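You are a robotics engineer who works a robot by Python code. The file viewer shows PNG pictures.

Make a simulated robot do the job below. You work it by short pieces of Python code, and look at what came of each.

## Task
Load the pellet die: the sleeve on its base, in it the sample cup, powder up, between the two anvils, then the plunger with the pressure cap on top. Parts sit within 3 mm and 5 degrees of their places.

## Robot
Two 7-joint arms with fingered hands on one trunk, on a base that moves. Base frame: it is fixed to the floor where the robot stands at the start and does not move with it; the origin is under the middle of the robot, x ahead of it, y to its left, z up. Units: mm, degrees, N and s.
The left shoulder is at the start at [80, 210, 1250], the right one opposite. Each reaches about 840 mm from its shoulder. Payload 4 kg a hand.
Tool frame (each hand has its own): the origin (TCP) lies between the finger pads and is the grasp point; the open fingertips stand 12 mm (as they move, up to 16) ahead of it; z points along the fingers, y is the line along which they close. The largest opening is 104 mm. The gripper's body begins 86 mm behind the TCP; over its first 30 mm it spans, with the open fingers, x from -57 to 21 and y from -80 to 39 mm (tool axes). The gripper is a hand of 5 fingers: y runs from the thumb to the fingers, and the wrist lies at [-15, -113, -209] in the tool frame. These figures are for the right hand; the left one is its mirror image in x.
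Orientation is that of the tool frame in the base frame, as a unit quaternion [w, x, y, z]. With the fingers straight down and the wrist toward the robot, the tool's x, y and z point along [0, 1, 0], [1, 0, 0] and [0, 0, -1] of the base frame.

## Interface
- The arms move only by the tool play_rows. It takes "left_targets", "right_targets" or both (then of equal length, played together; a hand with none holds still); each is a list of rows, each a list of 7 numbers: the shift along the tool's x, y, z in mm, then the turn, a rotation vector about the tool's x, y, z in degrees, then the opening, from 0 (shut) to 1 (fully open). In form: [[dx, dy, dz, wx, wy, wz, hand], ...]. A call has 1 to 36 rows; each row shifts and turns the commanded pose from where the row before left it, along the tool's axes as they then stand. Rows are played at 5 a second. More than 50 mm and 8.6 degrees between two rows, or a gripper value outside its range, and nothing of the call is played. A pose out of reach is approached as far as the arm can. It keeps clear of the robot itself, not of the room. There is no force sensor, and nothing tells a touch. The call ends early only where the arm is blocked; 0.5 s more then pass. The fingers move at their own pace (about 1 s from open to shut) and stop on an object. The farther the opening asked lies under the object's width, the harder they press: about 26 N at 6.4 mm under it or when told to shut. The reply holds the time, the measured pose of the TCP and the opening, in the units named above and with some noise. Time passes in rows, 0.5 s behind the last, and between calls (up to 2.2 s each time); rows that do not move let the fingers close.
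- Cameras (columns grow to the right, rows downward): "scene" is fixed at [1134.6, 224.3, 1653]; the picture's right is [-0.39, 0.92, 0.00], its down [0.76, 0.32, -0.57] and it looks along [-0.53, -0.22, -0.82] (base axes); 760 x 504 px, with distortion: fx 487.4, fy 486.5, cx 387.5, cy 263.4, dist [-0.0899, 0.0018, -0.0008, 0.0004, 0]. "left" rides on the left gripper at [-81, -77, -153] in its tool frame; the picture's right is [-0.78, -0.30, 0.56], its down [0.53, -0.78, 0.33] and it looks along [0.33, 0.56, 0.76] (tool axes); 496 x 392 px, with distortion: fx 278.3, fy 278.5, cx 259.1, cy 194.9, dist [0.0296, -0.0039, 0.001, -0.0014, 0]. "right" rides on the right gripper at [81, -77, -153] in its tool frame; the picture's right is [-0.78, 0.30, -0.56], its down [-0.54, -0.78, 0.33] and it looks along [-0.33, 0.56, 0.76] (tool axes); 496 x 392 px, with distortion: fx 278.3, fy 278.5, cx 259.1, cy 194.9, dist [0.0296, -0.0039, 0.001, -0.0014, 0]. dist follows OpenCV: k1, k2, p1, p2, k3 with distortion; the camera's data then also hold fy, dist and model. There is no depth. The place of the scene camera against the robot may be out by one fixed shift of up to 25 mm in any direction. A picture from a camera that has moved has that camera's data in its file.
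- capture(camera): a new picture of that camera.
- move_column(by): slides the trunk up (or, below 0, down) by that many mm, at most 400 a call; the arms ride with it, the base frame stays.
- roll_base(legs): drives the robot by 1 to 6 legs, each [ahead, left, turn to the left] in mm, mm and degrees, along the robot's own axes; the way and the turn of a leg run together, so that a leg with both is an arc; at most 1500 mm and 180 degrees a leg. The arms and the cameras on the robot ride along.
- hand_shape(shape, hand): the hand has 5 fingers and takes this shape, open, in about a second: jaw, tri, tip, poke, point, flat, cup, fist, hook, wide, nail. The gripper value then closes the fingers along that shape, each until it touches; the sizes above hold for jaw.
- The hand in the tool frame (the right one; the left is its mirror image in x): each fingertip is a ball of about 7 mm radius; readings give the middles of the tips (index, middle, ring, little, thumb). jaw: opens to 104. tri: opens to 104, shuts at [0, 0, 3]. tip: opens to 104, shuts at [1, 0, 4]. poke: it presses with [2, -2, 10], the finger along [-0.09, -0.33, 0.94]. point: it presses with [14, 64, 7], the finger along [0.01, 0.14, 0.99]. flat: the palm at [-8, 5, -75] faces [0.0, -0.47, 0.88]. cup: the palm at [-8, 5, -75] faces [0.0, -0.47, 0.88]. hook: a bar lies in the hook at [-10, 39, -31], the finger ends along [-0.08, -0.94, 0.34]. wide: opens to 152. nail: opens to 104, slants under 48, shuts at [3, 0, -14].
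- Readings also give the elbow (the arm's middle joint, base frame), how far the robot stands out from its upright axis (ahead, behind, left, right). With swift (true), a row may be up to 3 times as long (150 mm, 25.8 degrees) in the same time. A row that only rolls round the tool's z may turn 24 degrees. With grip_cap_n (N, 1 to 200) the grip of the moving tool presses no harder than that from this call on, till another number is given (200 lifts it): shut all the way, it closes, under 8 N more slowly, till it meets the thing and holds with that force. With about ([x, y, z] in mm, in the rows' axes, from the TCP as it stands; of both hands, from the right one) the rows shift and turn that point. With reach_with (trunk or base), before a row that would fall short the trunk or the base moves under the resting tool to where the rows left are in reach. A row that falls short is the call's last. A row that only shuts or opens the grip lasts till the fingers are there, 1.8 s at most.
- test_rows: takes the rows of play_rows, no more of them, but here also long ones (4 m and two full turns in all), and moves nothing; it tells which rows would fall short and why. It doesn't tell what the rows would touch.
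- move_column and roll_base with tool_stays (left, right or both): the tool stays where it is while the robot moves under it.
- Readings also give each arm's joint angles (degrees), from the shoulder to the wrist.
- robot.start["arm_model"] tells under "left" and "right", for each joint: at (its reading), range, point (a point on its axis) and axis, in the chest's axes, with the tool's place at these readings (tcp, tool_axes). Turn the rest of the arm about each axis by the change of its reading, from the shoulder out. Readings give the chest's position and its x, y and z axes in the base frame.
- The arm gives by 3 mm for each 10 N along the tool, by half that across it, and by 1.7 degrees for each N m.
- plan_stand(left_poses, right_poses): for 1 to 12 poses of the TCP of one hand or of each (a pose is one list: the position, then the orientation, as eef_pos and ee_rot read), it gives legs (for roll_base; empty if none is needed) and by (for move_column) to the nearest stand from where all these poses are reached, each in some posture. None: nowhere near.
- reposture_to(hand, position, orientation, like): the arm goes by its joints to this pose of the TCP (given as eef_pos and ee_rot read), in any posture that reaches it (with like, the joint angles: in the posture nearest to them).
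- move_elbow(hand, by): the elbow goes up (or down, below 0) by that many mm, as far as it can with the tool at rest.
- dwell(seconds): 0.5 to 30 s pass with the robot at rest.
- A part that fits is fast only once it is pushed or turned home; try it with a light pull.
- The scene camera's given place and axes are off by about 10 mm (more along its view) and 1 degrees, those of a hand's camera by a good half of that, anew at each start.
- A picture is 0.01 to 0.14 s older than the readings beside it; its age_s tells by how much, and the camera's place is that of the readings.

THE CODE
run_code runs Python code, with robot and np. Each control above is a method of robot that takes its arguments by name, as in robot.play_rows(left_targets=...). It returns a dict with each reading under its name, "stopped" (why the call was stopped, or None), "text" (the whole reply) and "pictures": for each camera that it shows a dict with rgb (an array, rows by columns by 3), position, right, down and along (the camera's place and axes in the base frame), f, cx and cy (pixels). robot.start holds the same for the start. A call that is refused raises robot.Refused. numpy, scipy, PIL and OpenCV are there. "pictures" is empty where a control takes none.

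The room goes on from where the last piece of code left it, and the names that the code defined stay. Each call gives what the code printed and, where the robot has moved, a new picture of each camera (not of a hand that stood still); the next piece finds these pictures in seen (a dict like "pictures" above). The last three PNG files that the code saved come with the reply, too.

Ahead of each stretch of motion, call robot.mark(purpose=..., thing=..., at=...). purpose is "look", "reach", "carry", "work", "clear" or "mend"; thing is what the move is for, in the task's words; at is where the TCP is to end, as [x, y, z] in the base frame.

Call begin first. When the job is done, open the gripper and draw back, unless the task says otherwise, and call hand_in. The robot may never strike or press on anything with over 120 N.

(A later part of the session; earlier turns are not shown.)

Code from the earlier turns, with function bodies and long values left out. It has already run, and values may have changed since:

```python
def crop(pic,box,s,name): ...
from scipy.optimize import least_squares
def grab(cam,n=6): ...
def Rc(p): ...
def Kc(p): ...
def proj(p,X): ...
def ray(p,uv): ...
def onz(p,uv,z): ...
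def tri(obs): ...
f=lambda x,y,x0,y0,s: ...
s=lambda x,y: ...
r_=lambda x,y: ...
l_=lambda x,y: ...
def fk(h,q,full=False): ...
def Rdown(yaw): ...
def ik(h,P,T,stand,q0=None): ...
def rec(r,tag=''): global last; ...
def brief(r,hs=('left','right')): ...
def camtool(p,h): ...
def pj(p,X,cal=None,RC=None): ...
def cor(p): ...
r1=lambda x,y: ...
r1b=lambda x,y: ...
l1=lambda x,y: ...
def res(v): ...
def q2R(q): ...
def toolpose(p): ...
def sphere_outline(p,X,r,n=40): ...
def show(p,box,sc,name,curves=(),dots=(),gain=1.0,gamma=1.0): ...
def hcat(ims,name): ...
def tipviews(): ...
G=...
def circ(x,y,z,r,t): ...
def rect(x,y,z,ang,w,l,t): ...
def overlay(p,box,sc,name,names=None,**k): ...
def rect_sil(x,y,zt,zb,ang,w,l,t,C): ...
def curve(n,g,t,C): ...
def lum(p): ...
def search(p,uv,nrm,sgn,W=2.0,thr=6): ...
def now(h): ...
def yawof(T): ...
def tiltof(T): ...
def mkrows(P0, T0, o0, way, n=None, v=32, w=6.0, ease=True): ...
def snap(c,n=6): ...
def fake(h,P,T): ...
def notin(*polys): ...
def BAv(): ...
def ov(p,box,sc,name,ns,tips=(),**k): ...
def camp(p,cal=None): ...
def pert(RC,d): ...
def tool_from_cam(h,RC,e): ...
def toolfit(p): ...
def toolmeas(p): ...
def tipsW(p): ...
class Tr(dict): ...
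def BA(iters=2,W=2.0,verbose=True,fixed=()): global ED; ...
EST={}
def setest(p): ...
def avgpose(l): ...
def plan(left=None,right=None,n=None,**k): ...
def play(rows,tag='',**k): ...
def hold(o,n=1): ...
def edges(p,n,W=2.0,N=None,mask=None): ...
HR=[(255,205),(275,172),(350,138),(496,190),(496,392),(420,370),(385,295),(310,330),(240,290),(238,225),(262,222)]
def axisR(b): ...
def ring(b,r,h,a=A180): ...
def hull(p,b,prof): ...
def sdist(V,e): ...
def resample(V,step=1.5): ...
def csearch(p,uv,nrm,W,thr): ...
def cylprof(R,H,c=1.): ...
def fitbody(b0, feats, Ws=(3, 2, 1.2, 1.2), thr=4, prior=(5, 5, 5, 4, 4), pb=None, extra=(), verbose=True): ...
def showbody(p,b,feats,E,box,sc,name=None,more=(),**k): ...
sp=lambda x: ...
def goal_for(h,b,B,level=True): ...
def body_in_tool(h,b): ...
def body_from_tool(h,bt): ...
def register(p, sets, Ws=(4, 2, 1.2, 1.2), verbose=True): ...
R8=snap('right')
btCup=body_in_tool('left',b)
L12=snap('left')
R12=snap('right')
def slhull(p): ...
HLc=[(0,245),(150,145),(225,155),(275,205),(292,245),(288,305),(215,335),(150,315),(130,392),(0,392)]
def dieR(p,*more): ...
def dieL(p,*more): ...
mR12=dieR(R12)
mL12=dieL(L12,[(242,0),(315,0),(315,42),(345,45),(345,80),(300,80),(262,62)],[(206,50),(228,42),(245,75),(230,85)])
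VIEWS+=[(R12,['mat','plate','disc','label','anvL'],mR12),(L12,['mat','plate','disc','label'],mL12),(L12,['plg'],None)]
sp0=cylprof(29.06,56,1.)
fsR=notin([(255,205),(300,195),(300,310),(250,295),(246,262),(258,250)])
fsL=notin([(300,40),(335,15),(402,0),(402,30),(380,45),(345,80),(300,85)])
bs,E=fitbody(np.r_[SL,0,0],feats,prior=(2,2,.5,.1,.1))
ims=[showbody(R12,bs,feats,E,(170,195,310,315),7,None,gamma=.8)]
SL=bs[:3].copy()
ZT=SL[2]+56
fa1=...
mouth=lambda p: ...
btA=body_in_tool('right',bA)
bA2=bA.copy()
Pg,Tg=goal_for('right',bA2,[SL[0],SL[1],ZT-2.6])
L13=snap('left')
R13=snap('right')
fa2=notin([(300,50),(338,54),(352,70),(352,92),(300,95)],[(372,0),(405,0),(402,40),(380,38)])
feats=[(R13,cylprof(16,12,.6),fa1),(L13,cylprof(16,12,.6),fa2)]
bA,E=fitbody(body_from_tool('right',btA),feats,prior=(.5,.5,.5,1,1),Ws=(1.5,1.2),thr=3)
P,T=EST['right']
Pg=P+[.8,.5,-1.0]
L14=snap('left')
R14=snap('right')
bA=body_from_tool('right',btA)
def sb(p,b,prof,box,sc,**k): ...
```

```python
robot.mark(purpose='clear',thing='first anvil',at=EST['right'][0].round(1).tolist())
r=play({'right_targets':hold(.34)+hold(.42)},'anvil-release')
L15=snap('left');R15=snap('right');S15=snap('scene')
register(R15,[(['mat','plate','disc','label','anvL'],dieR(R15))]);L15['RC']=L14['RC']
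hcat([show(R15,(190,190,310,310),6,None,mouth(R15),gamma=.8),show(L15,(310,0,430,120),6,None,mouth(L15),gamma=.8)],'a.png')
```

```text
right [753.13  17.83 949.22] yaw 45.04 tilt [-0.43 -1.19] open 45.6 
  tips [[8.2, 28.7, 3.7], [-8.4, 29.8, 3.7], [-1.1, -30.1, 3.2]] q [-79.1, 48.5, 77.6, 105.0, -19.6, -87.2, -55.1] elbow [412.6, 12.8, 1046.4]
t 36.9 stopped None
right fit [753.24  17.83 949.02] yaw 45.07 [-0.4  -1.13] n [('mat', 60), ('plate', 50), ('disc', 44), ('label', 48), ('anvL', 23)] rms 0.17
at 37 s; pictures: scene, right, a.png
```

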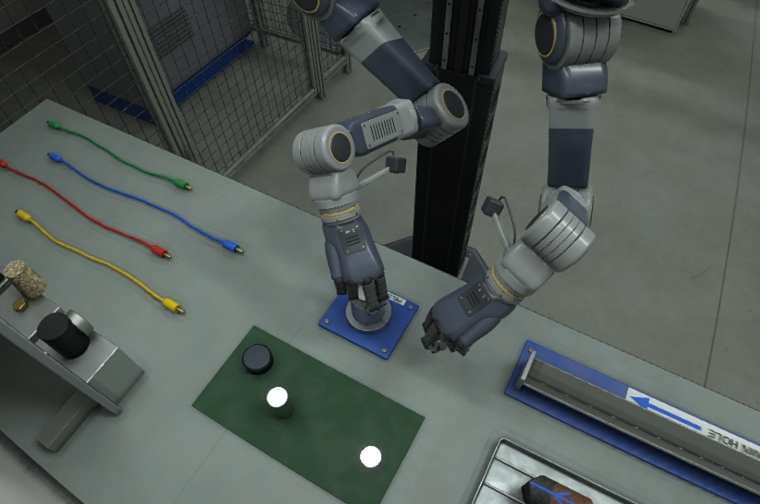

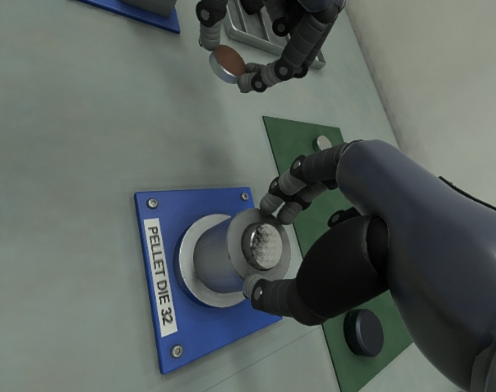

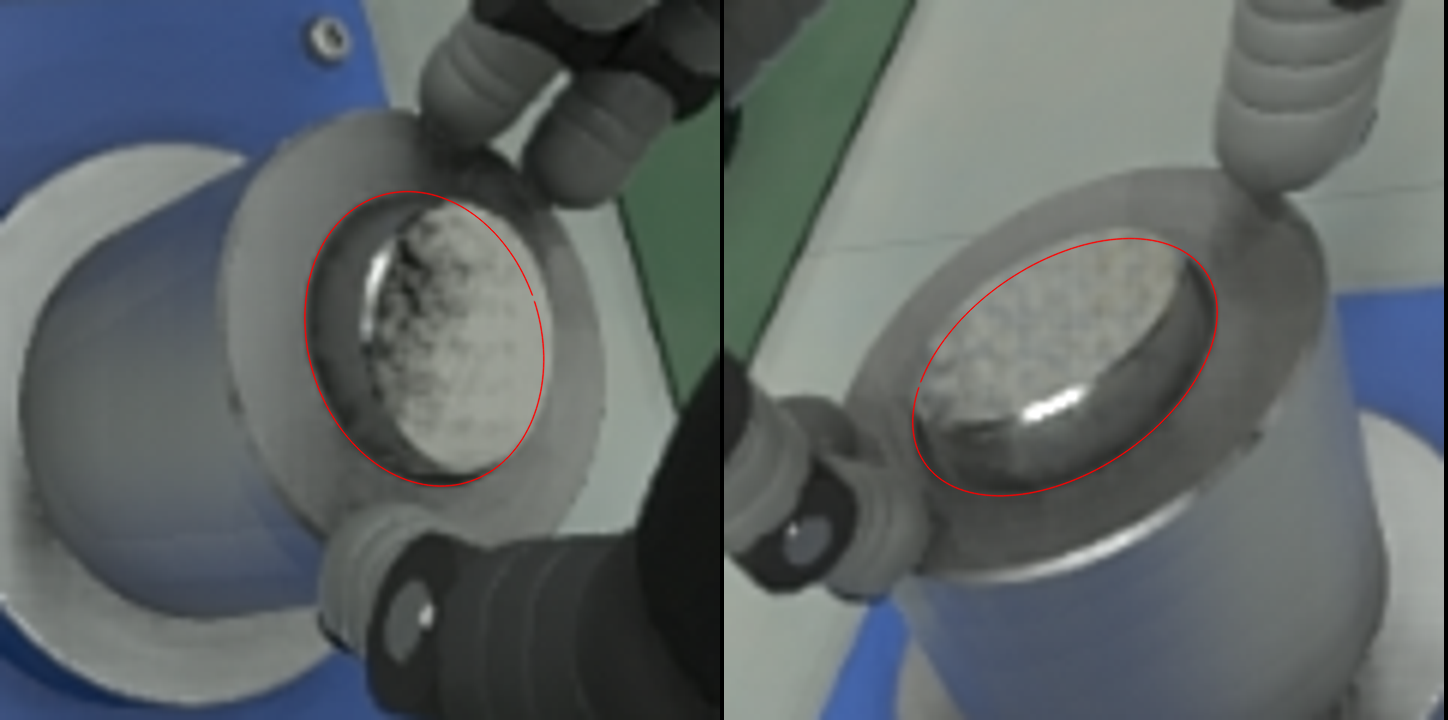

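```python
register(L15,[(['mat','plate','disc','label'],mL12),(['plg'],None)])
feats=[(R15,sp0,notin([(255,195),(300,185),(300,225),(275,228)],[(240,275),(262,270),(300,275),(300,310),(240,300)])),(L15,sp0,notin([(300,60),(335,62),(348,90),(340,105),(300,100)],[(385,0),(425,0),(420,35),(390,35)]))]
bs,E=fitbody(np.r_[SL,0,0],feats,prior=(2,2,.5,.3,.3))
top=[(15.4,12)]
b0=np.r_[SL[0]-.8,SL[1],ZT-5.5,0,12]
hcat([show(R15,(225,205,300,285),9,None,[pj(R15,ring(b0,15.4,12)),pj(R15,ring(b0,16,11.4)),pj(R15,ring(b0,16,.6))]+mouth(R15),gamma=.7),show(L15,(330,25,405,95),9,None,[pj(L15,ring(b0,15.4,12)),pj(L15,ring(b0,16,11.4)),pj(L15,ring(b0,16,.6))]+mouth(L15),gamma=.7)],'a.png')
hcat([show(R15,(225,205,300,285),9,None,gamma=.7),show(L15,(330,25,405,95),9,None,gamma=.7)],'b.png')
show(S15,(335,265,400,330),10,'c.png');
```

```text
left fit [780.86 173.28 950.52] yaw -45.19 [-0.11  0.06] n [('mat', 31), ('plate', 49), ('disc', 46), ('label', 48), ('plg', 16)] rms 0.18
body [754.92  18.28 881.4    0.2    0.32] sd [0.11 0.12 0.13 0.29 0.23] [(129, 0.0, 0.24), (144, -0.0, 0.24)]
at 37 s; pictures: a.png, b.png, c.png
```

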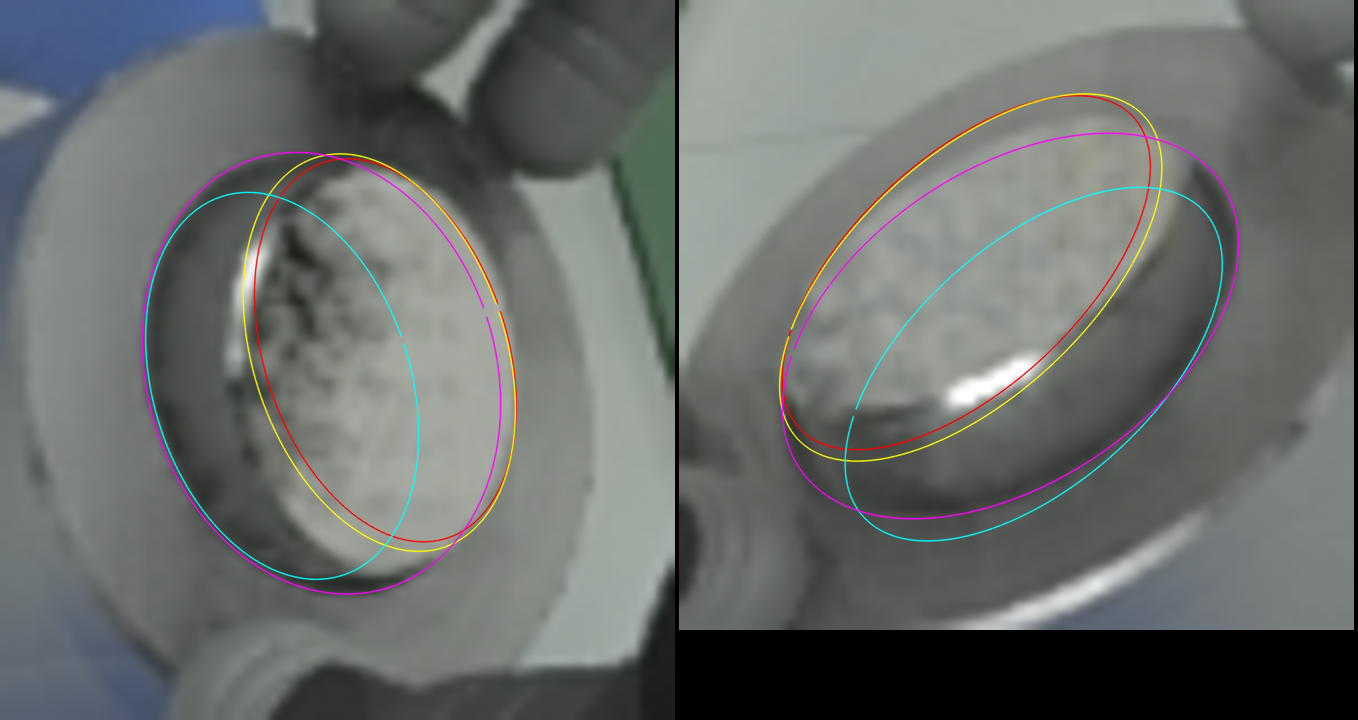

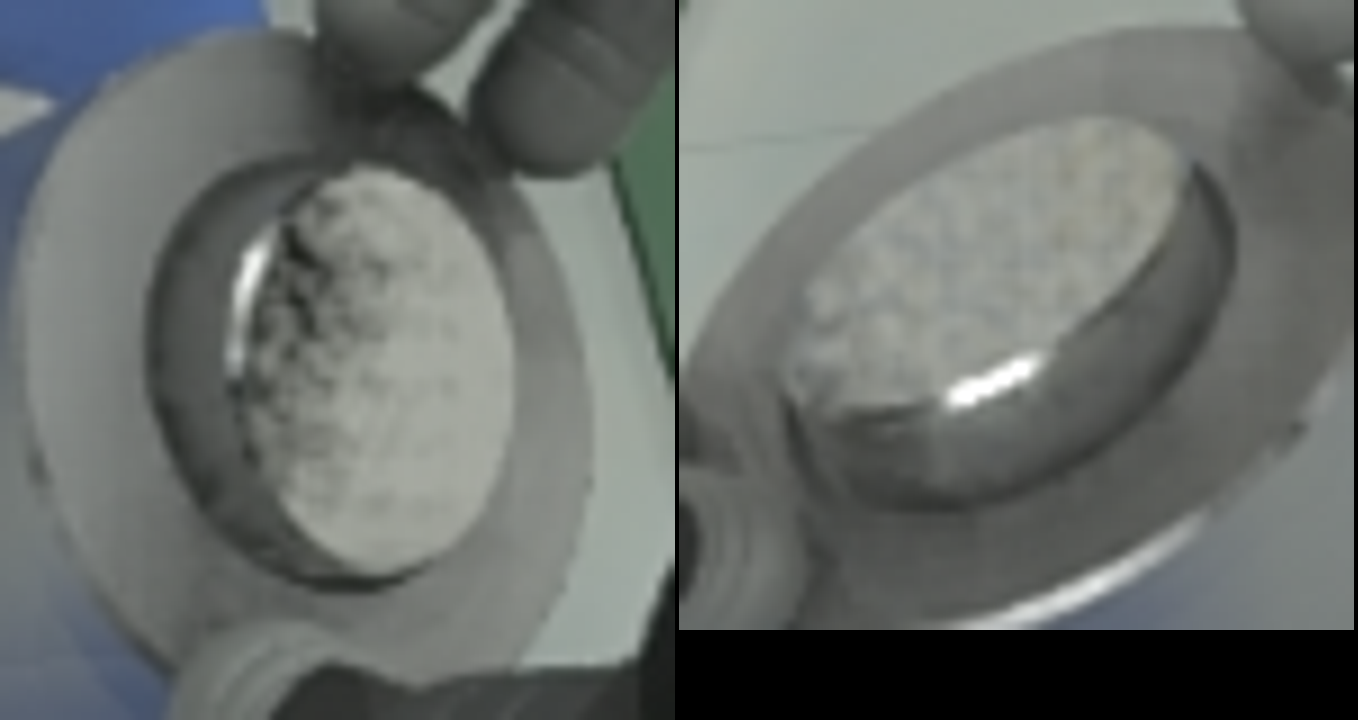

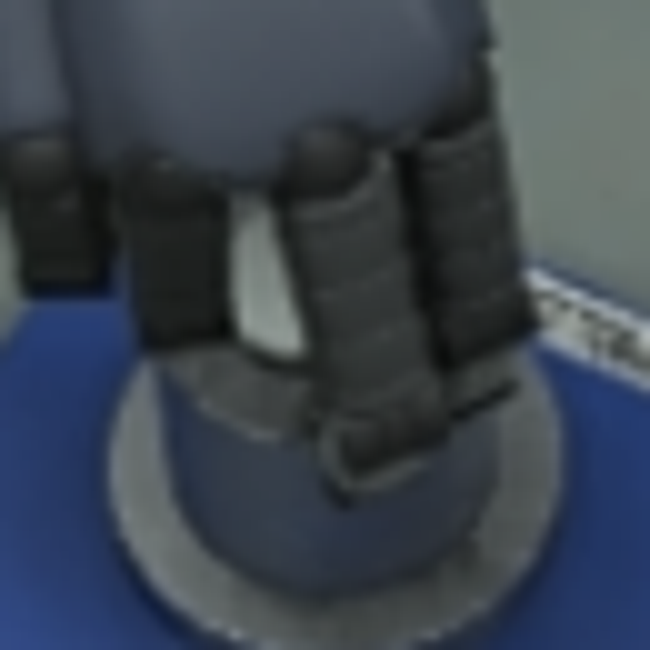

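```python
eR=np.array([f(x,y,225,205,9) for x,y in[(360,165),(420,183),(470,232),(500,295),(516,370),(510,460),(485,520),(440,562),(385,576),(335,556),(290,505),(265,445),(252,370),(262,290),(290,215),(320,180)]])
eL=np.array([f(x-679,y,330,25,9) for x,y in[(1100,116),(1040,124),(980,146),(920,180),(860,230),(810,290),(787,360),(805,405),(870,407),(940,398),(1040,352),(1110,290),(1160,230),(1188,180),(1160,130)]])
def res(b): return np.r_[sdist(hull(R15,b,[(b[5],12)]),eR),sdist(hull(L15,b,[(b[5],12)]),eL)]
sol=least_squares(res,np.r_[b0,15.4],loss='soft_l1',f_scale=.5);bW=sol.x;print(bW,np.std(sol.fun))
Sx=np.r_[SL[0],SL[1],ZT];ax=axisR(bW)[:,2];print('axis',ax,'tilt',np.degrees(np.arccos(ax[2])),'toward az',np.degrees(np.arctan2(ax[1],ax[0])))
u=np.r_[ax[:2]/np.linalg.norm(ax[:2]),0];w=u-ax*(ax@u);w/=np.linalg.norm(w)
for nm,r_a,h_a in(('high bottom',-16,0),('high top',-16,12),('low bottom',16,0),('low top',16,12),('top centre',0,12)):
    X=bW[:3]+w*r_a+ax*h_a-Sx;print(nm,X,'along',X@u)
print('tips',tipsW(R15)[[0,1,4]]-Sx)
hcat([show(R15,(225,205,300,285),9,None,[pj(R15,ring(bW,bW[5],12)),pj(R15,ring(bW,16,11)),pj(R15,ring(bW,16,1))]+mouth(R15),[eR],gamma=.7),show(L15,(330,25,405,95),9,None,[pj(L15,ring(bW,bW[5],12)),pj(L15,ring(bW,16,11)),pj(L15,ring(bW,16,1))]+mouth(L15),[eL],gamma=.7)],'a.png')
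```

```text
[754.74  18.69 931.3   10.26   7.51  15.77] 0.48007738001970734
axis [ 0.13 -0.18  0.98] tilt 12.711677461616196 toward az -53.81002654384453
high bottom [-9.37 13.05 -2.92] along -16.06780174726516
high top [-7.82 10.92  8.78] along -13.427261463698752
low bottom [  9.06 -12.14  -9.96] along 15.147869190218252
low top [ 10.62 -14.27   1.74] along 17.788409473784665
top centre [ 1.4  -1.68  5.26] along 2.1805740050429567
tips [[ 12.87  25.68   7.68]
 [ 25.4   14.73   8.  ]
 [-22.08 -22.51   7.83]]
at 37 s; pictures: a.png
```

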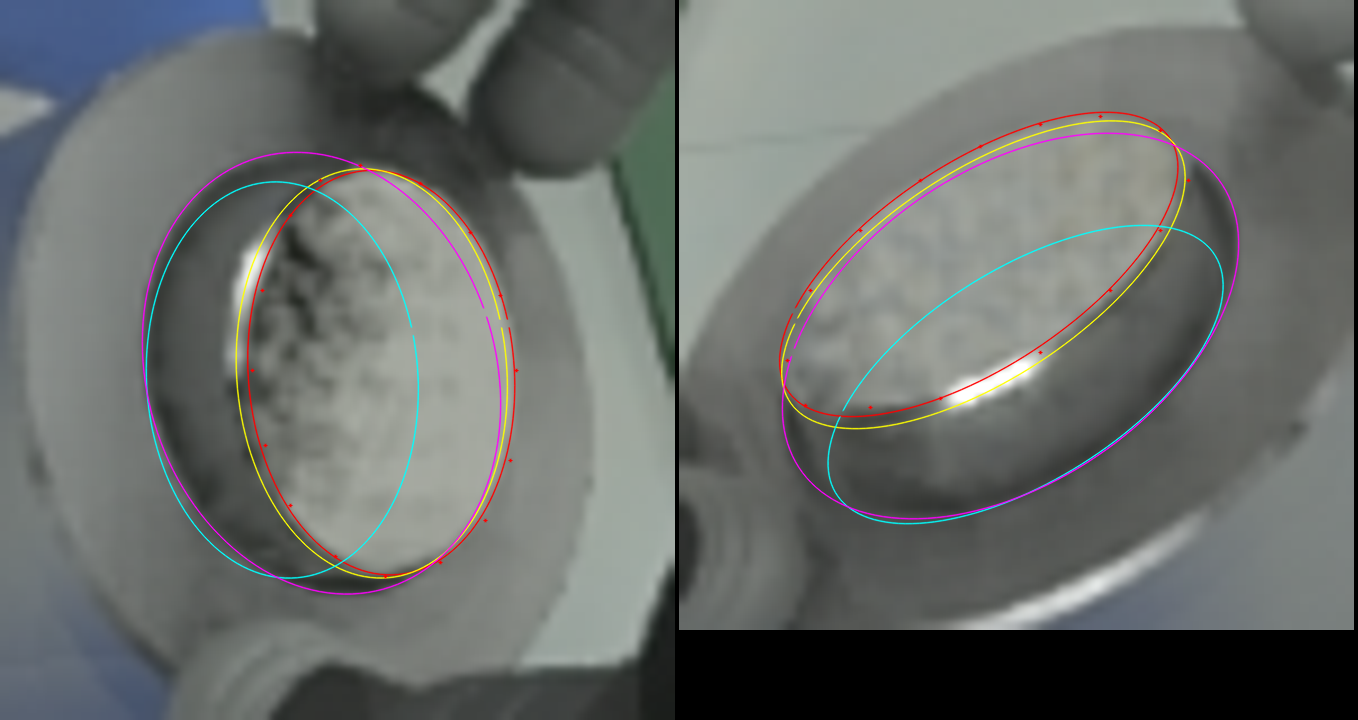

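```python
setest(R15);P,T=EST['right'];ti=T@np.array(last['right_fingertips'][0])
c0=Sx-u*10
P1=np.r_[c0[:2],ZT+18.7]-ti;P2=np.r_[c0[:2],ZT+15.2]-ti;P3=np.r_[(c0-u*2)[:2],ZT+10.3]-ti
print(P,P1,P2,P3)
rows=plan(right=[(P+[-2,-2,9],T,.42),(P1+[5,5,.5],T,.42),(P1,T,.42),(P2,T,.42)],n=7)
rows['right_targets']+=mkrows(P2,T,.42,[(P3,T,.42)],n=4,ease=False)
robot.mark(purpose='mend',thing='first anvil',at=P3.round(1).tolist())
r=play(rows,'anvil-level')
L16=snap('left');R16=snap('right');S16=snap('scene')
register(R16,[(['mat','plate','disc','label','anvL'],dieR(R16))]);L16['RC']=L15['RC'];print(tipsW(R16)[[0,1,4]]-Sx)
hcat([show(R16,(170,160,310,300),5,None,mouth(R16),gamma=.8),show(L16,(310,0,450,140),5,None,mouth(L16),gamma=.8)],'a.png')
```

```text
[753.24  17.83 949.02] [734.46   0.22 960.04] [734.46   0.22 956.54] [733.28   1.84 951.64]
right [733.33   1.52 950.51] yaw 45.02 tilt [-0.53 -1.14] open 45.1 
  tips [[8.2, 28.7, 3.7], [-9.0, 28.8, 3.5], [-1.1, -30.1, 3.2]] q [-82.1, 46.6, 80.4, 110.4, -17.9, -89.8, -56.3] elbow [398.9, 5.4, 1042.7]
t 39.5 stopped None
right fit [733.71   1.45 950.74] yaw 45.08 [-0.47 -1.1 ] n [('mat', 62), ('plate', 42), ('disc', 38), ('label', 48), ('anvL', 37)] rms 0.18
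[[ -6.66   9.3    9.36]
 [  5.58  -2.77   9.9 ]
 [-41.6  -38.9    9.59]]
at 39 s; pictures: scene, right, a.png
```

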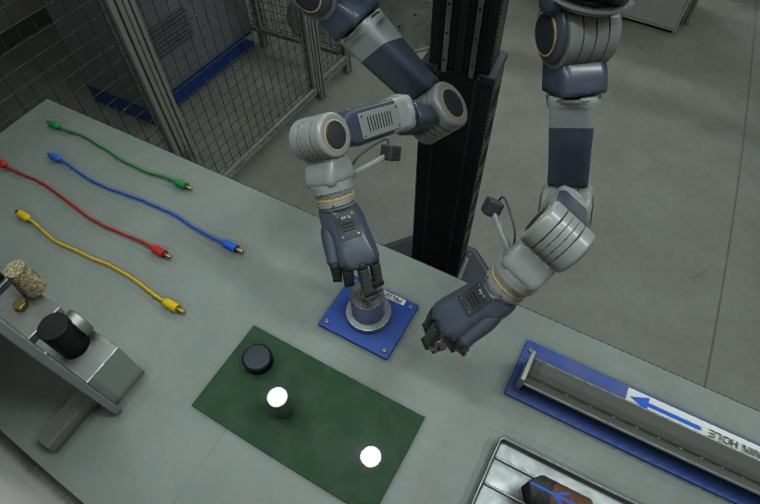

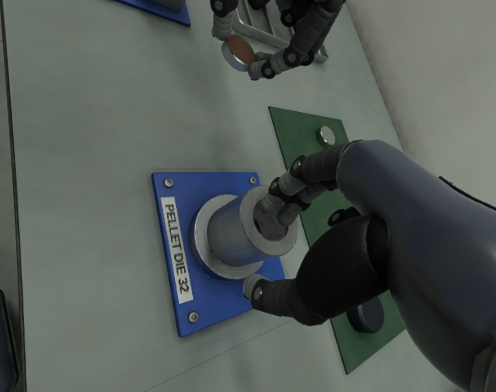

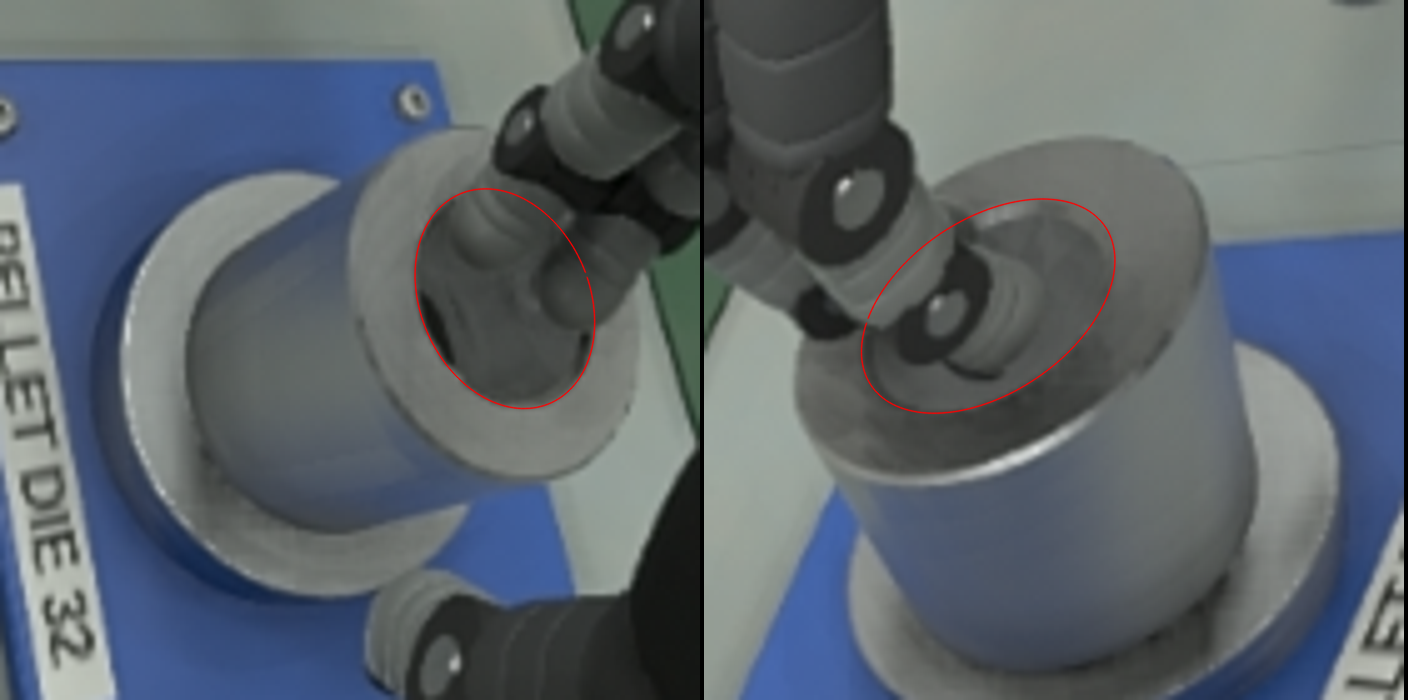

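```python
P,T=EST['right'];TR=Rdown(45)
for Pq in([830,-5,968],[845,-10,965],[860,-10,965]):
    p=fake('right',Pq,TR);print(Pq,p['position'],pj(p,np.array([[SL[0],SL[1],ZT],[SL[0],SL[1],900]])).round(0).tolist())
rows=plan(right=[(P+[6,0,13],T,.44),([845,-8,968],TR,.5)],v=30)
robot.mark(purpose='reach',thing='plunger',at=[963.5,-37,910])
r=play(rows,'to-plunger1')
R17=snap('right',10);S17=snap('scene',10)
register(R17,[(['mat','plate','disc','label','anvL'],dieR(R17))])
def bore(p,zs): return [pj(p,ring(np.r_[SL[:2],0,0,0],16,z)) for z in zs]
c=pj(R17,np.array([SL[0],SL[1],ZT-10]))[0].astype(int);box=(c[0]-50,c[1]-50,c[0]+50,c[1]+50)
hcat([show(R17,box,7,None,gamma=.8),show(R17,box,7,None,mouth(R17)+bore(R17,[899.5]),gamma=.8)],'a.png')
hcat([show(S17,(340,270,395,325),12,None,gamma=.7),show(S17,(340,270,395,325),12,None,mouth(S17)+bore(S17,[899.5]),gamma=.7)],'b.png')
```

```text
[830, -5, 968] [ 718.28   -2.17 1121.  ] [[57.0, 220.0], [57.0, 228.0]]
[845, -10, 965] [ 733.28   -7.17 1118.  ] [[57.0, 220.0], [57.0, 228.0]]
[860, -10, 965] [ 748.28   -7.17 1118.  ] [[57.0, 220.0], [57.0, 228.0]]
right [844.31  -6.34 966.74] yaw 45.07 tilt [-0.09 -0.51] open 50.7 
  tips [[8.7, 33.8, 3.6], [-7.4, 33.1, 4.2], [0.3, -32.6, 2.6]] q [-57.6, 57.9, 69.6, 87.7, -22.7, -87.6, -60.3] elbow [506.2, 11.9, 1086.0]
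t 41.7 stopped None
right fit [844.38  -6.73 967.27] yaw 45.10 [-0.12 -0.42] n [('mat', 76), ('plate', 42), ('disc', 37), ('label', 19), ('anvL', 40)] rms 0.26
at 42 s; pictures: scene, right, a.png, b.png
```

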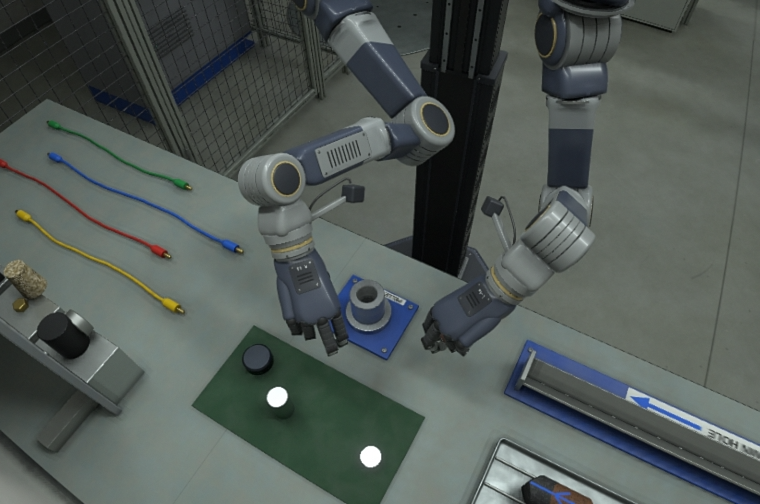

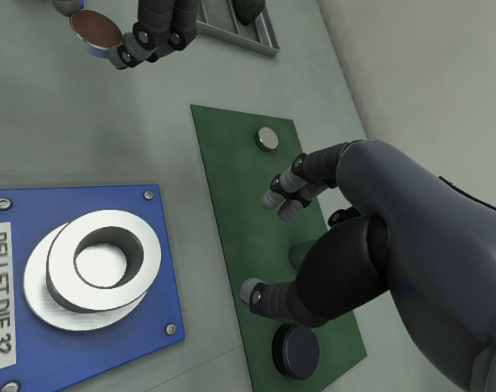

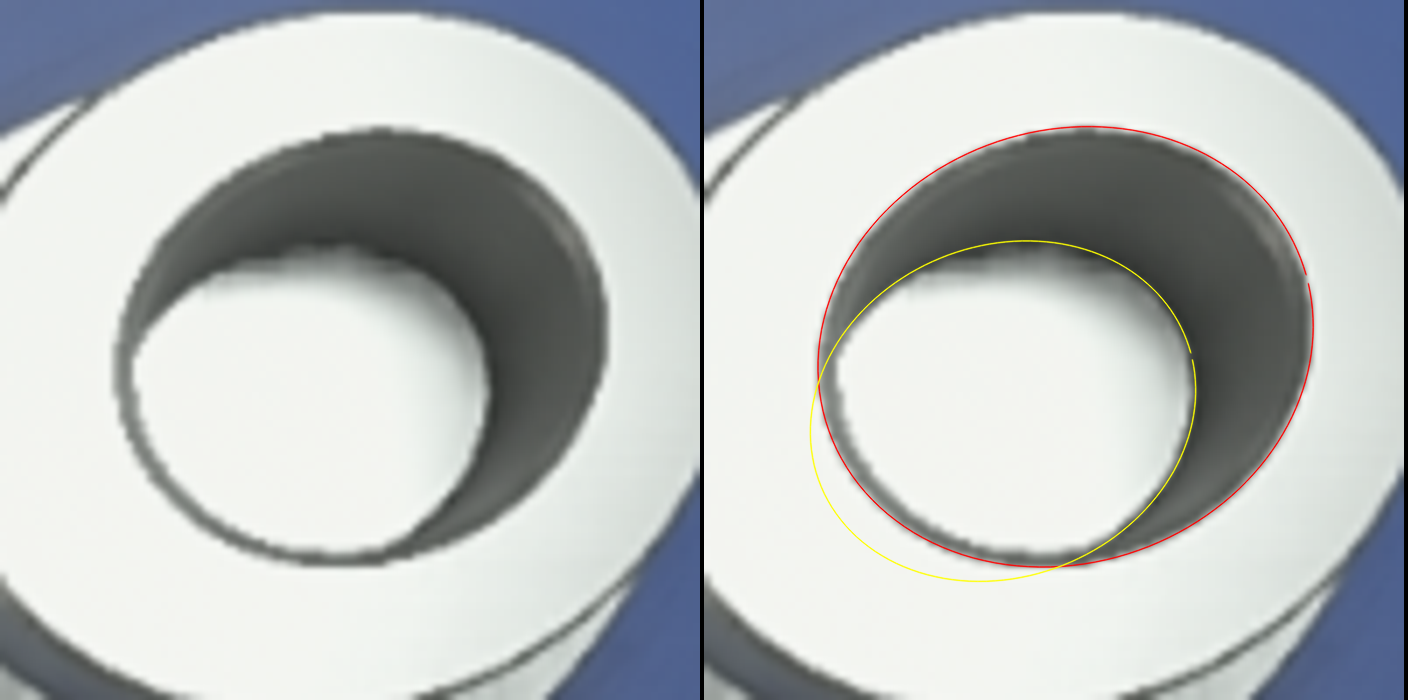

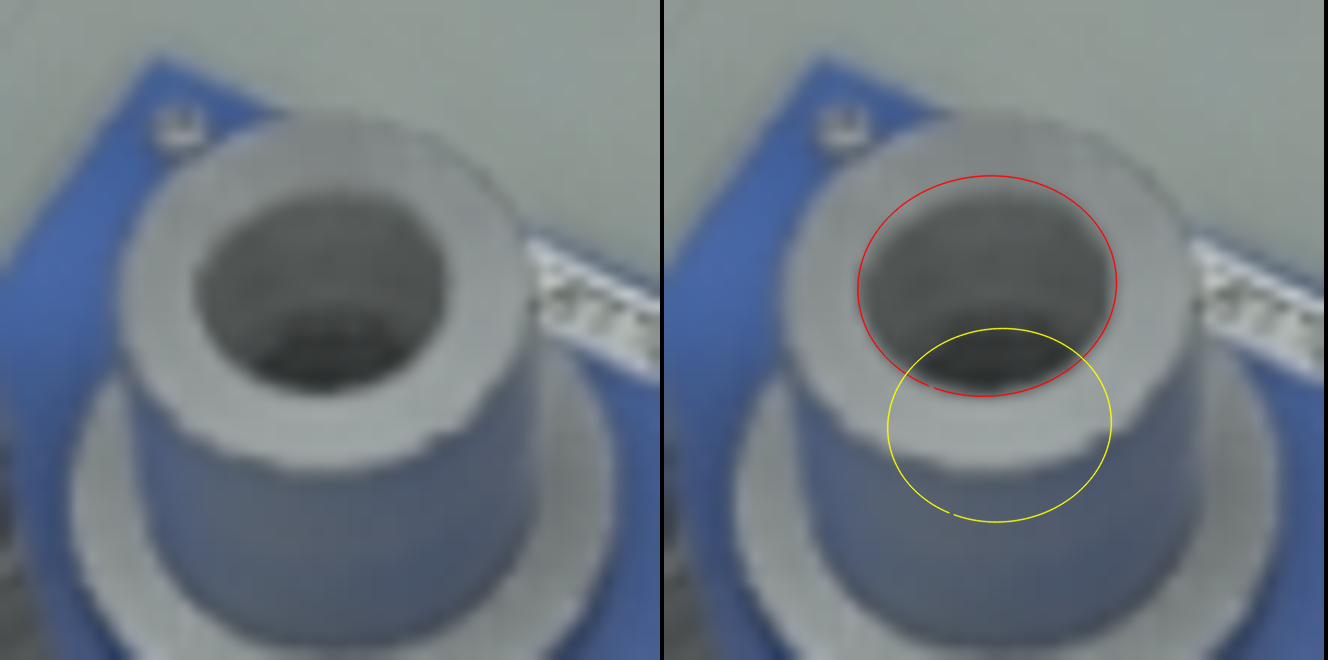

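```python
feats=[(R17,[(17.7,56)],None),(R17,[(28.2,56)],None),(R8,[(17.8,56)],None),(R8,sp0,None),(R15,sp0,notin([(255,195),(300,185),(300,225),(275,228)],[(240,275),(262,270),(300,275),(300,310),(240,300)])),(L15,sp0,notin([(300,60),(335,62),(348,90),(340,105),(300,100)],[(385,0),(425,0),(420,35),(390,35)]))]
bs,E=fitbody(np.r_[SL,0,0],feats,prior=(2,2,.5,.05,.05))
gp=np.array([G['ux'],G['uy'],910.5])-TR@[.2,.7,0]
rows=plan(right=[([930,-29,958],TR,.5),(gp+[0,0,31],TR,.5)],v=30)
r=play(rows,'to-plunger2')
R18=snap('right');S18=snap('scene')
register(R18,[(['mat','anvL'],notin(HR)),(['plg'],None)])
ov(R18,(0,0,496,392),2,'c.png',['mat','plg','anvL'],gamma=.8);
```

```text
body [754.96  18.28 881.54   0.18   0.  ] sd [0.05 0.09 0.08 0.1  0.04] [(140, 0.1, 0.16), (224, -0.2, 0.15), (86, -0.2, 0.27), (158, 0.0, 0.32), (129, 0.01, 0.22), (143, -0.1, 0.24)]
right [963.83 -39.08 942.22] yaw 44.80 tilt [-0.07  0.01] open 50.7 
  tips [[8.7, 33.8, 3.6], [-7.4, 33.1, 4.2], [0.3, -32.6, 2.6]] q [-33.3, 66.1, 64.5, 53.4, -23.9, -75.0, -61.2] elbow [604.2, -47.2, 1121.1]
t 43.5 stopped None
right fit [963.81 -39.26 942.17] yaw 44.86 [-0.03 -0.02] n [('mat', 65), ('anvL', 40), ('plg', 40)] rms 0.33
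at 43 s; pictures: scene, right, c.png
```

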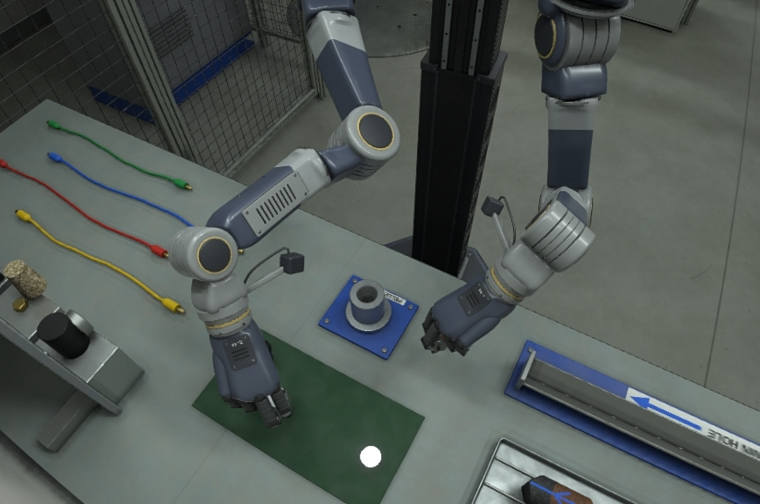

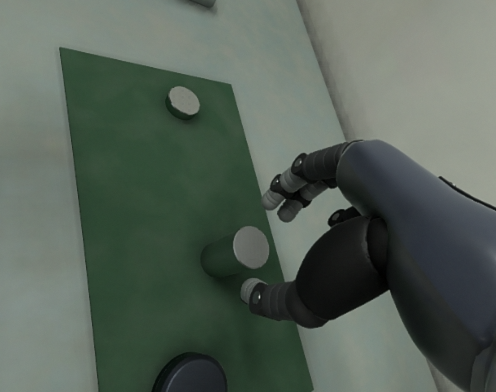

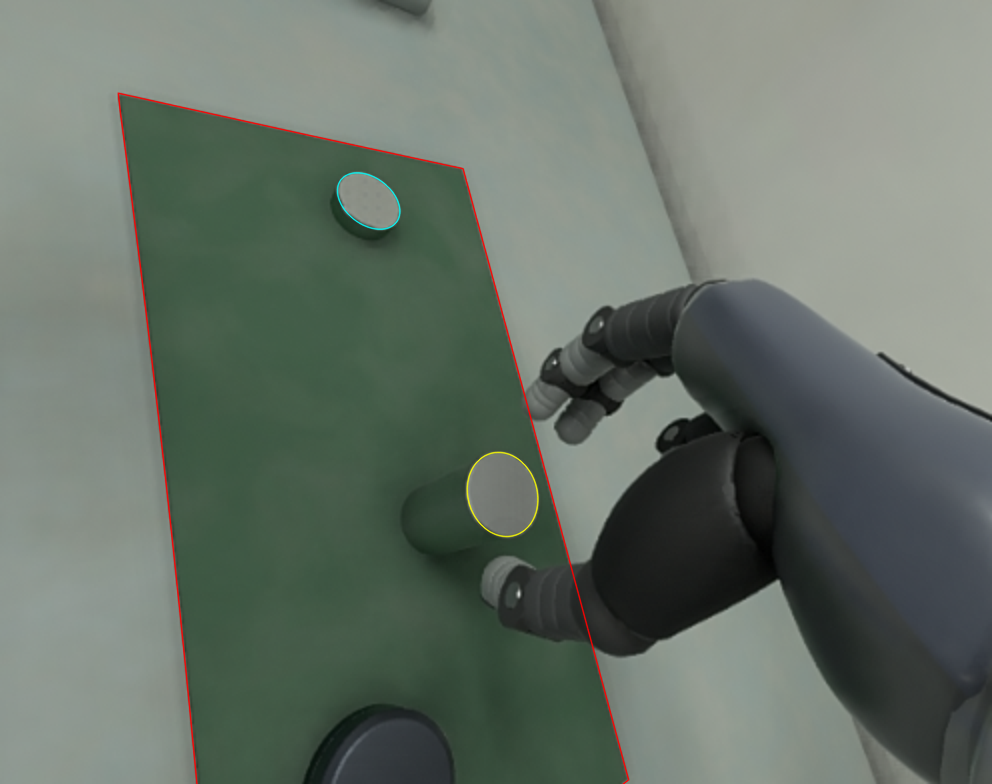

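```python
gp=np.array([G['ux'],G['uy'],913.])-TR@[0,1.0,0]
rows=plan(right=[(gp+[0,0,12],TR,.48),(gp,TR,.42)],n=5)
rows['right_targets']+=hold(.36)+hold(.31)+hold(0.)
robot.mark(purpose='reach',thing='plunger',at=gp.round(1).tolist())
r=play(rows,'plunger-grip',grip_cap_n=20)
R19=snap('right')
register(R19,[(['mat','anvL'],notin(HR))]);P,T=EST['right']
print('plunger foot in tool',T.T@(np.array([G['ux'],G['uy'],G['mz']])-P))
ov(R19,(170,170,330,320),6,'c.png',['mat','plg'],tips=(R19,),gamma=.8);
```

```text
right [962.49 -38.05 912.49] yaw 44.76 tilt [-0.03  0.03] open 26.5 
  tips [[9.1, 19.9, 3.9], [-9.3, 20.3, 2.1], [0.0, -17.6, 2.0]] q [-33.4, 63.8, 66.5, 51.4, -23.0, -71.0, -62.7] elbow [598.7, -49.6, 1113.8]
t 46.8 stopped None
right fit [962.07 -37.81 912.52] yaw 44.80 [-0.06 -0.06] n [('mat', 64), ('anvL', 39)] rms 0.30
plunger foot in tool [-0.38  1.51 50.67]
at 47 s; pictures: scene, right, c.png
```

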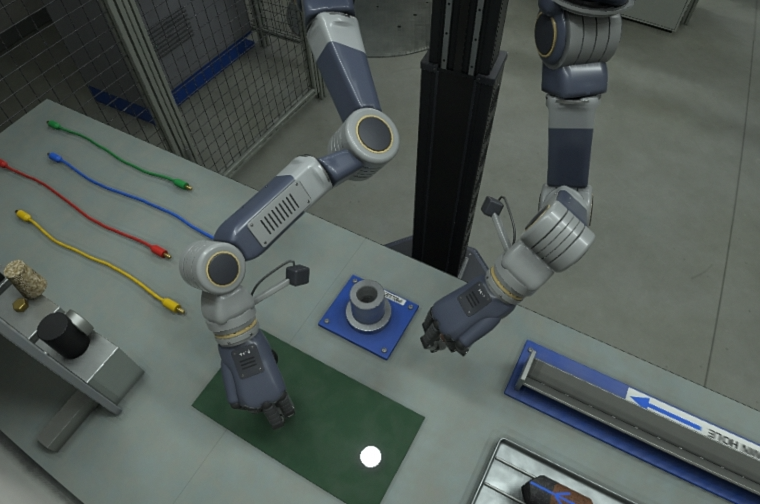

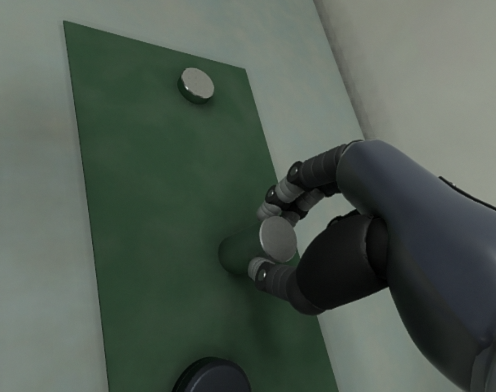

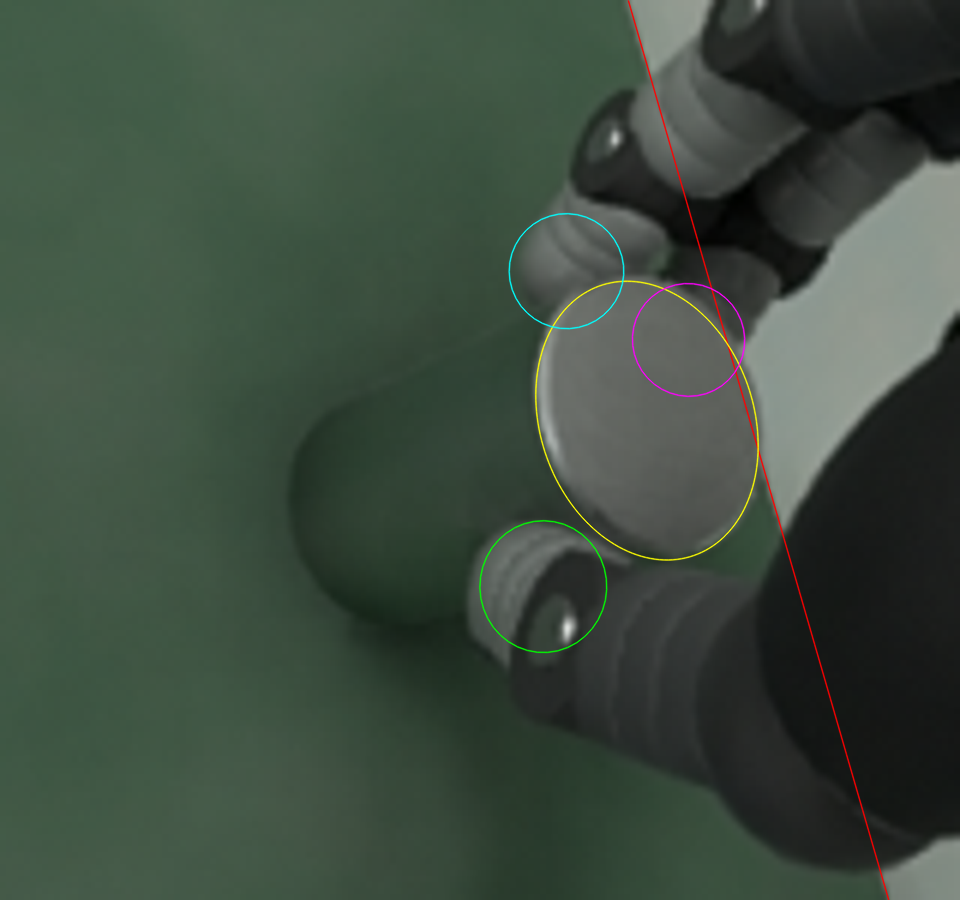

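```python
setest(L15);b0=body_from_tool('left',btCup);print(b0)
def ctr(p,X,h=35):
    c=pj(p,np.array(X))[0].astype(int);return (c[0]-h,max(c[1]-h,0),c[0]+h,max(c[1]-h,0)+2*h)
ims=[]
for p in(L15,R12,R15):
    ims.append(show(p,ctr(p,b0[:3]+[0,0,5],30),8,None,[pj(p,ring(b0,16,10)),pj(p,ring(b0,16,0))],gamma=.8))
hcat(ims,'a.png')
hcat([show(p,ctr(p,b0[:3]+[0,0,5],30),8,None,gamma=.8) for p in(L15,R12,R15)],'b.png')
```

```text
[781.38 171.46 937.66  -1.73  -0.45]
at 47 s; pictures: a.png, b.png
```

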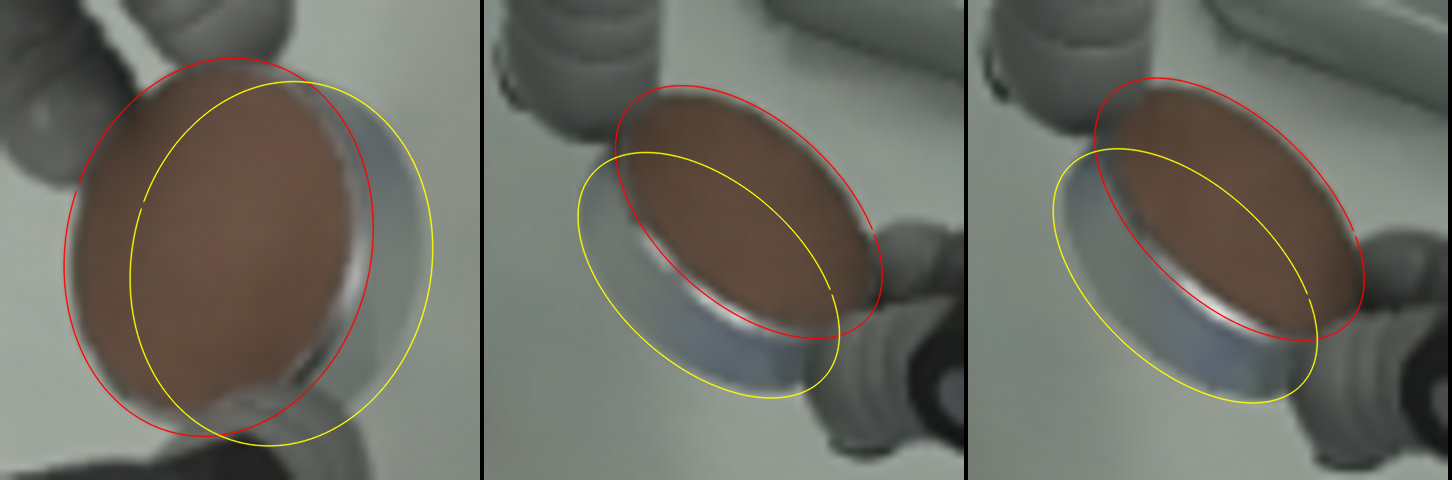

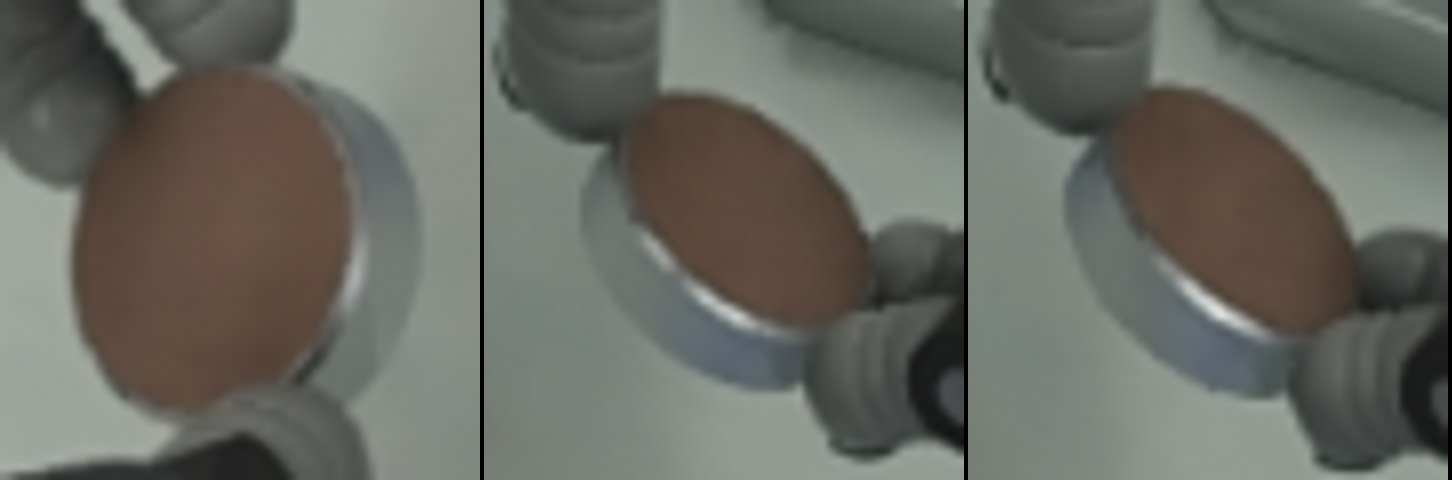

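```python
def chroma(p):
    q=dict(p);a=p['f32'];c=(a[...,0]-a[...,1])*2;q['f32']=np.dstack([c,c,c]);q['src']=p;return q
def tipmask(p,q,grow=1.5):
    return notin(*[[tuple(x) for x in sphere_outline(p,X,rr+grow)] for X,rr in zip(tipsW(q)[[0,1,4]],(7,7,9))])
def cupfeats(pl,prs,body=True):
    F=[]
    for p in [pl]+prs:
        mk=tipmask(p,pl,.8);F.append((chroma(p),lambda x:[(x[0],10)],mk))
        if body: F.append((p,lambda x:cylprof(x[1],10,x[2]),lambda uv,mk=mk,p=p:mk(uv)&(sdist(hull(p,BC,[(17,10)]),uv)>0)))
    return F
BC=b0
feats=cupfeats(L15,[R12,R15,R16,R17])
bC,E=fitbody(b0,feats,extra=(14.8,15.8,.9),prior=(3,3,3,4,4),thr=3);print(body_in_tool('left',bC))
ims=[]
for i,p in enumerate((L15,R12,R15)):
    V=[hull(p,bC,feats[2*i+k][1](bC[5:])) for k in(0,1)]
    ims.append(show(p,ctr(p,b0[:3]+[0,0,5],30),8,None,[np.vstack([v,v[:1]]) for v in V],[np.zeros((0,2))]*4+[np.vstack(E[2*i:2*i+2])],gamma=.8))
hcat(ims,'a.png')
```

```text
body [781.75 171.36 937.58  -0.54   1.43  14.69  15.86   0.66] sd [0.19 0.16 0.17 0.6  0.7  0.15 0.22 0.35] [(43, -0.01, 0.13), (28, 0.0, 0.08), (35, 0.11, 0.37), (27, 0.5, 0.49), (39, -0.11, 0.31), (29, -0.2, 0.12), (35, -0.09, 0.1), (27, 0.1, 0.1), (59, 0.01, 0.37), (10, 0.2, 0.08)]
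(array([-0.69,  1.98, 12.94]), array([ 0.02,  0.01, -1.  ]))
at 47 s; pictures: a.png
```

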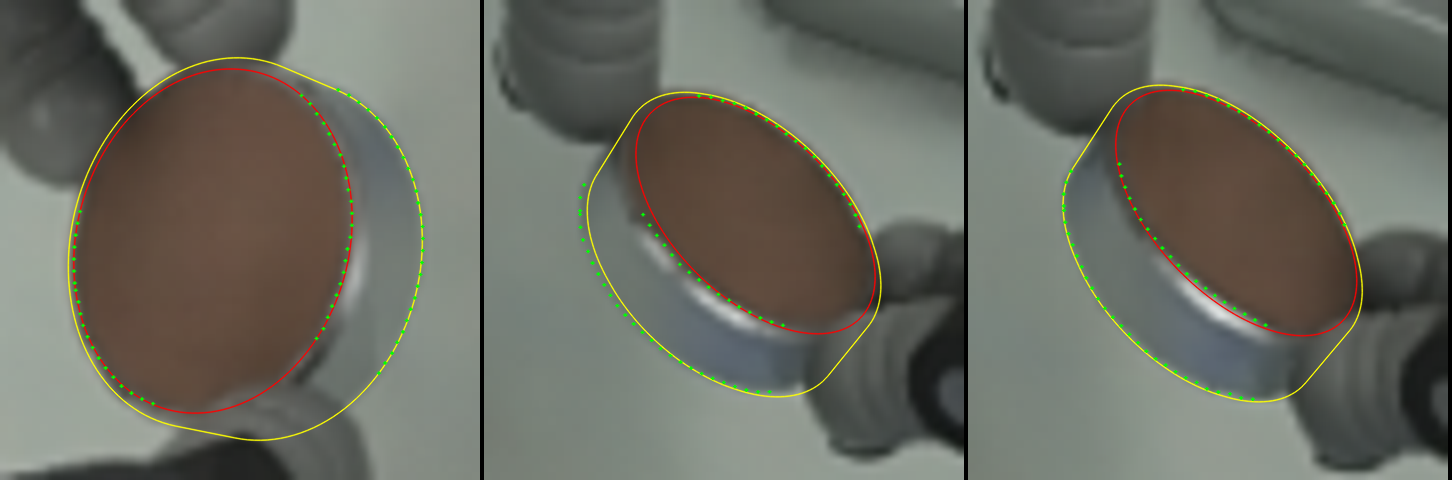

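```python
SL=np.array([754.95,18.3,881.45]);ZT=SL[2]+56;Sx=np.r_[SL[:2],ZT]
btCup=body_in_tool('left',bC)
P,T=EST['right'];btP=(T.T@(np.array([G['ux'],G['uy'],G['mz']])-P),T.T@[0,0,1.])
Pg,Tg=goal_for('left',bC,[SL[0],SL[1],ZT+6]);print(Pg,tiltof(Tg))
PL,TLc=EST['left']
rows=plan(left=[([772,120,966],Tg,0),(Pg+[2,18,10],Tg,0),(Pg,Tg,0)],right=[(P+[0,0,22],TR,0),(P+[-30,-12,45],TR,0),([850,-100,958],TR,0),([780,-136,950],TR,0)],v=20)
t=robot.test_rows(**rows)['text'];print(len(rows['left_targets']),t)
if 'every row is in reach' in t:
    robot.mark(purpose='carry',thing='sample cup (left hand); plunger waits in the right',at=Pg.round(1).tolist())
    r=play(rows,'cup-over')
    L20=snap('left');R20=snap('right')
    ov(R20,(0,0,496,392),2,'b.png',['plate','disc','label','mat'],gamma=.8);ov(L20,(0,0,496,392),2,'c.png',['plate','disc','label','mat'],gamma=.8);
```

```text
[753.73  20.09 956.37] [ 0.43 -1.37  0.01]
15 every row is in reach
left fingertips at the last pose, as now bent (base frame): [[762.0, -1.0, 952.0], [774.0, 11.0, 953.0], [766.0, 41.0, 1021.0], [774.0, 49.0, 1028.0], [739.0, 33.0, 953.0]]
right fingertips at the last pose, as now bent (base frame): [[788.0, -115.0, 947.0], [801.0, -128.0, 948.0], [794.0, -158.0, 1016.0], [802.0, -166.0, 1021.0], [767.0, -148.0, 949.0]]
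left [751.97  19.4  956.85] yaw -45.19 tilt [ 0.5  -1.39] open 28.9 
  tips [[-9.3, 20.3, 4.2], [7.4, 21.1, 3.0], [-0.8, -19.4, 2.3]] q [15.8, 25.4, -43.0, 109.0, 24.9, -88.7, -7.2] elbow [497.2, 255.0, 972.7]
right [ 778.93 -136.18  951.4 ] yaw 44.91 tilt [0.34 0.42] open 26.3 
  tips [[9.1, 19.9, 3.9], [-9.3, 20.3, 2.1], [0.0, -17.6, 2.0]] q [-50.6, 50.2, 78.5, 105.2, -14.0, -104.3, -77.6] elbow [519.7, -21.6, 1055.2]
t 50.9 stopped None
at 51 s; pictures: scene, right, left, b.png, c.png
```

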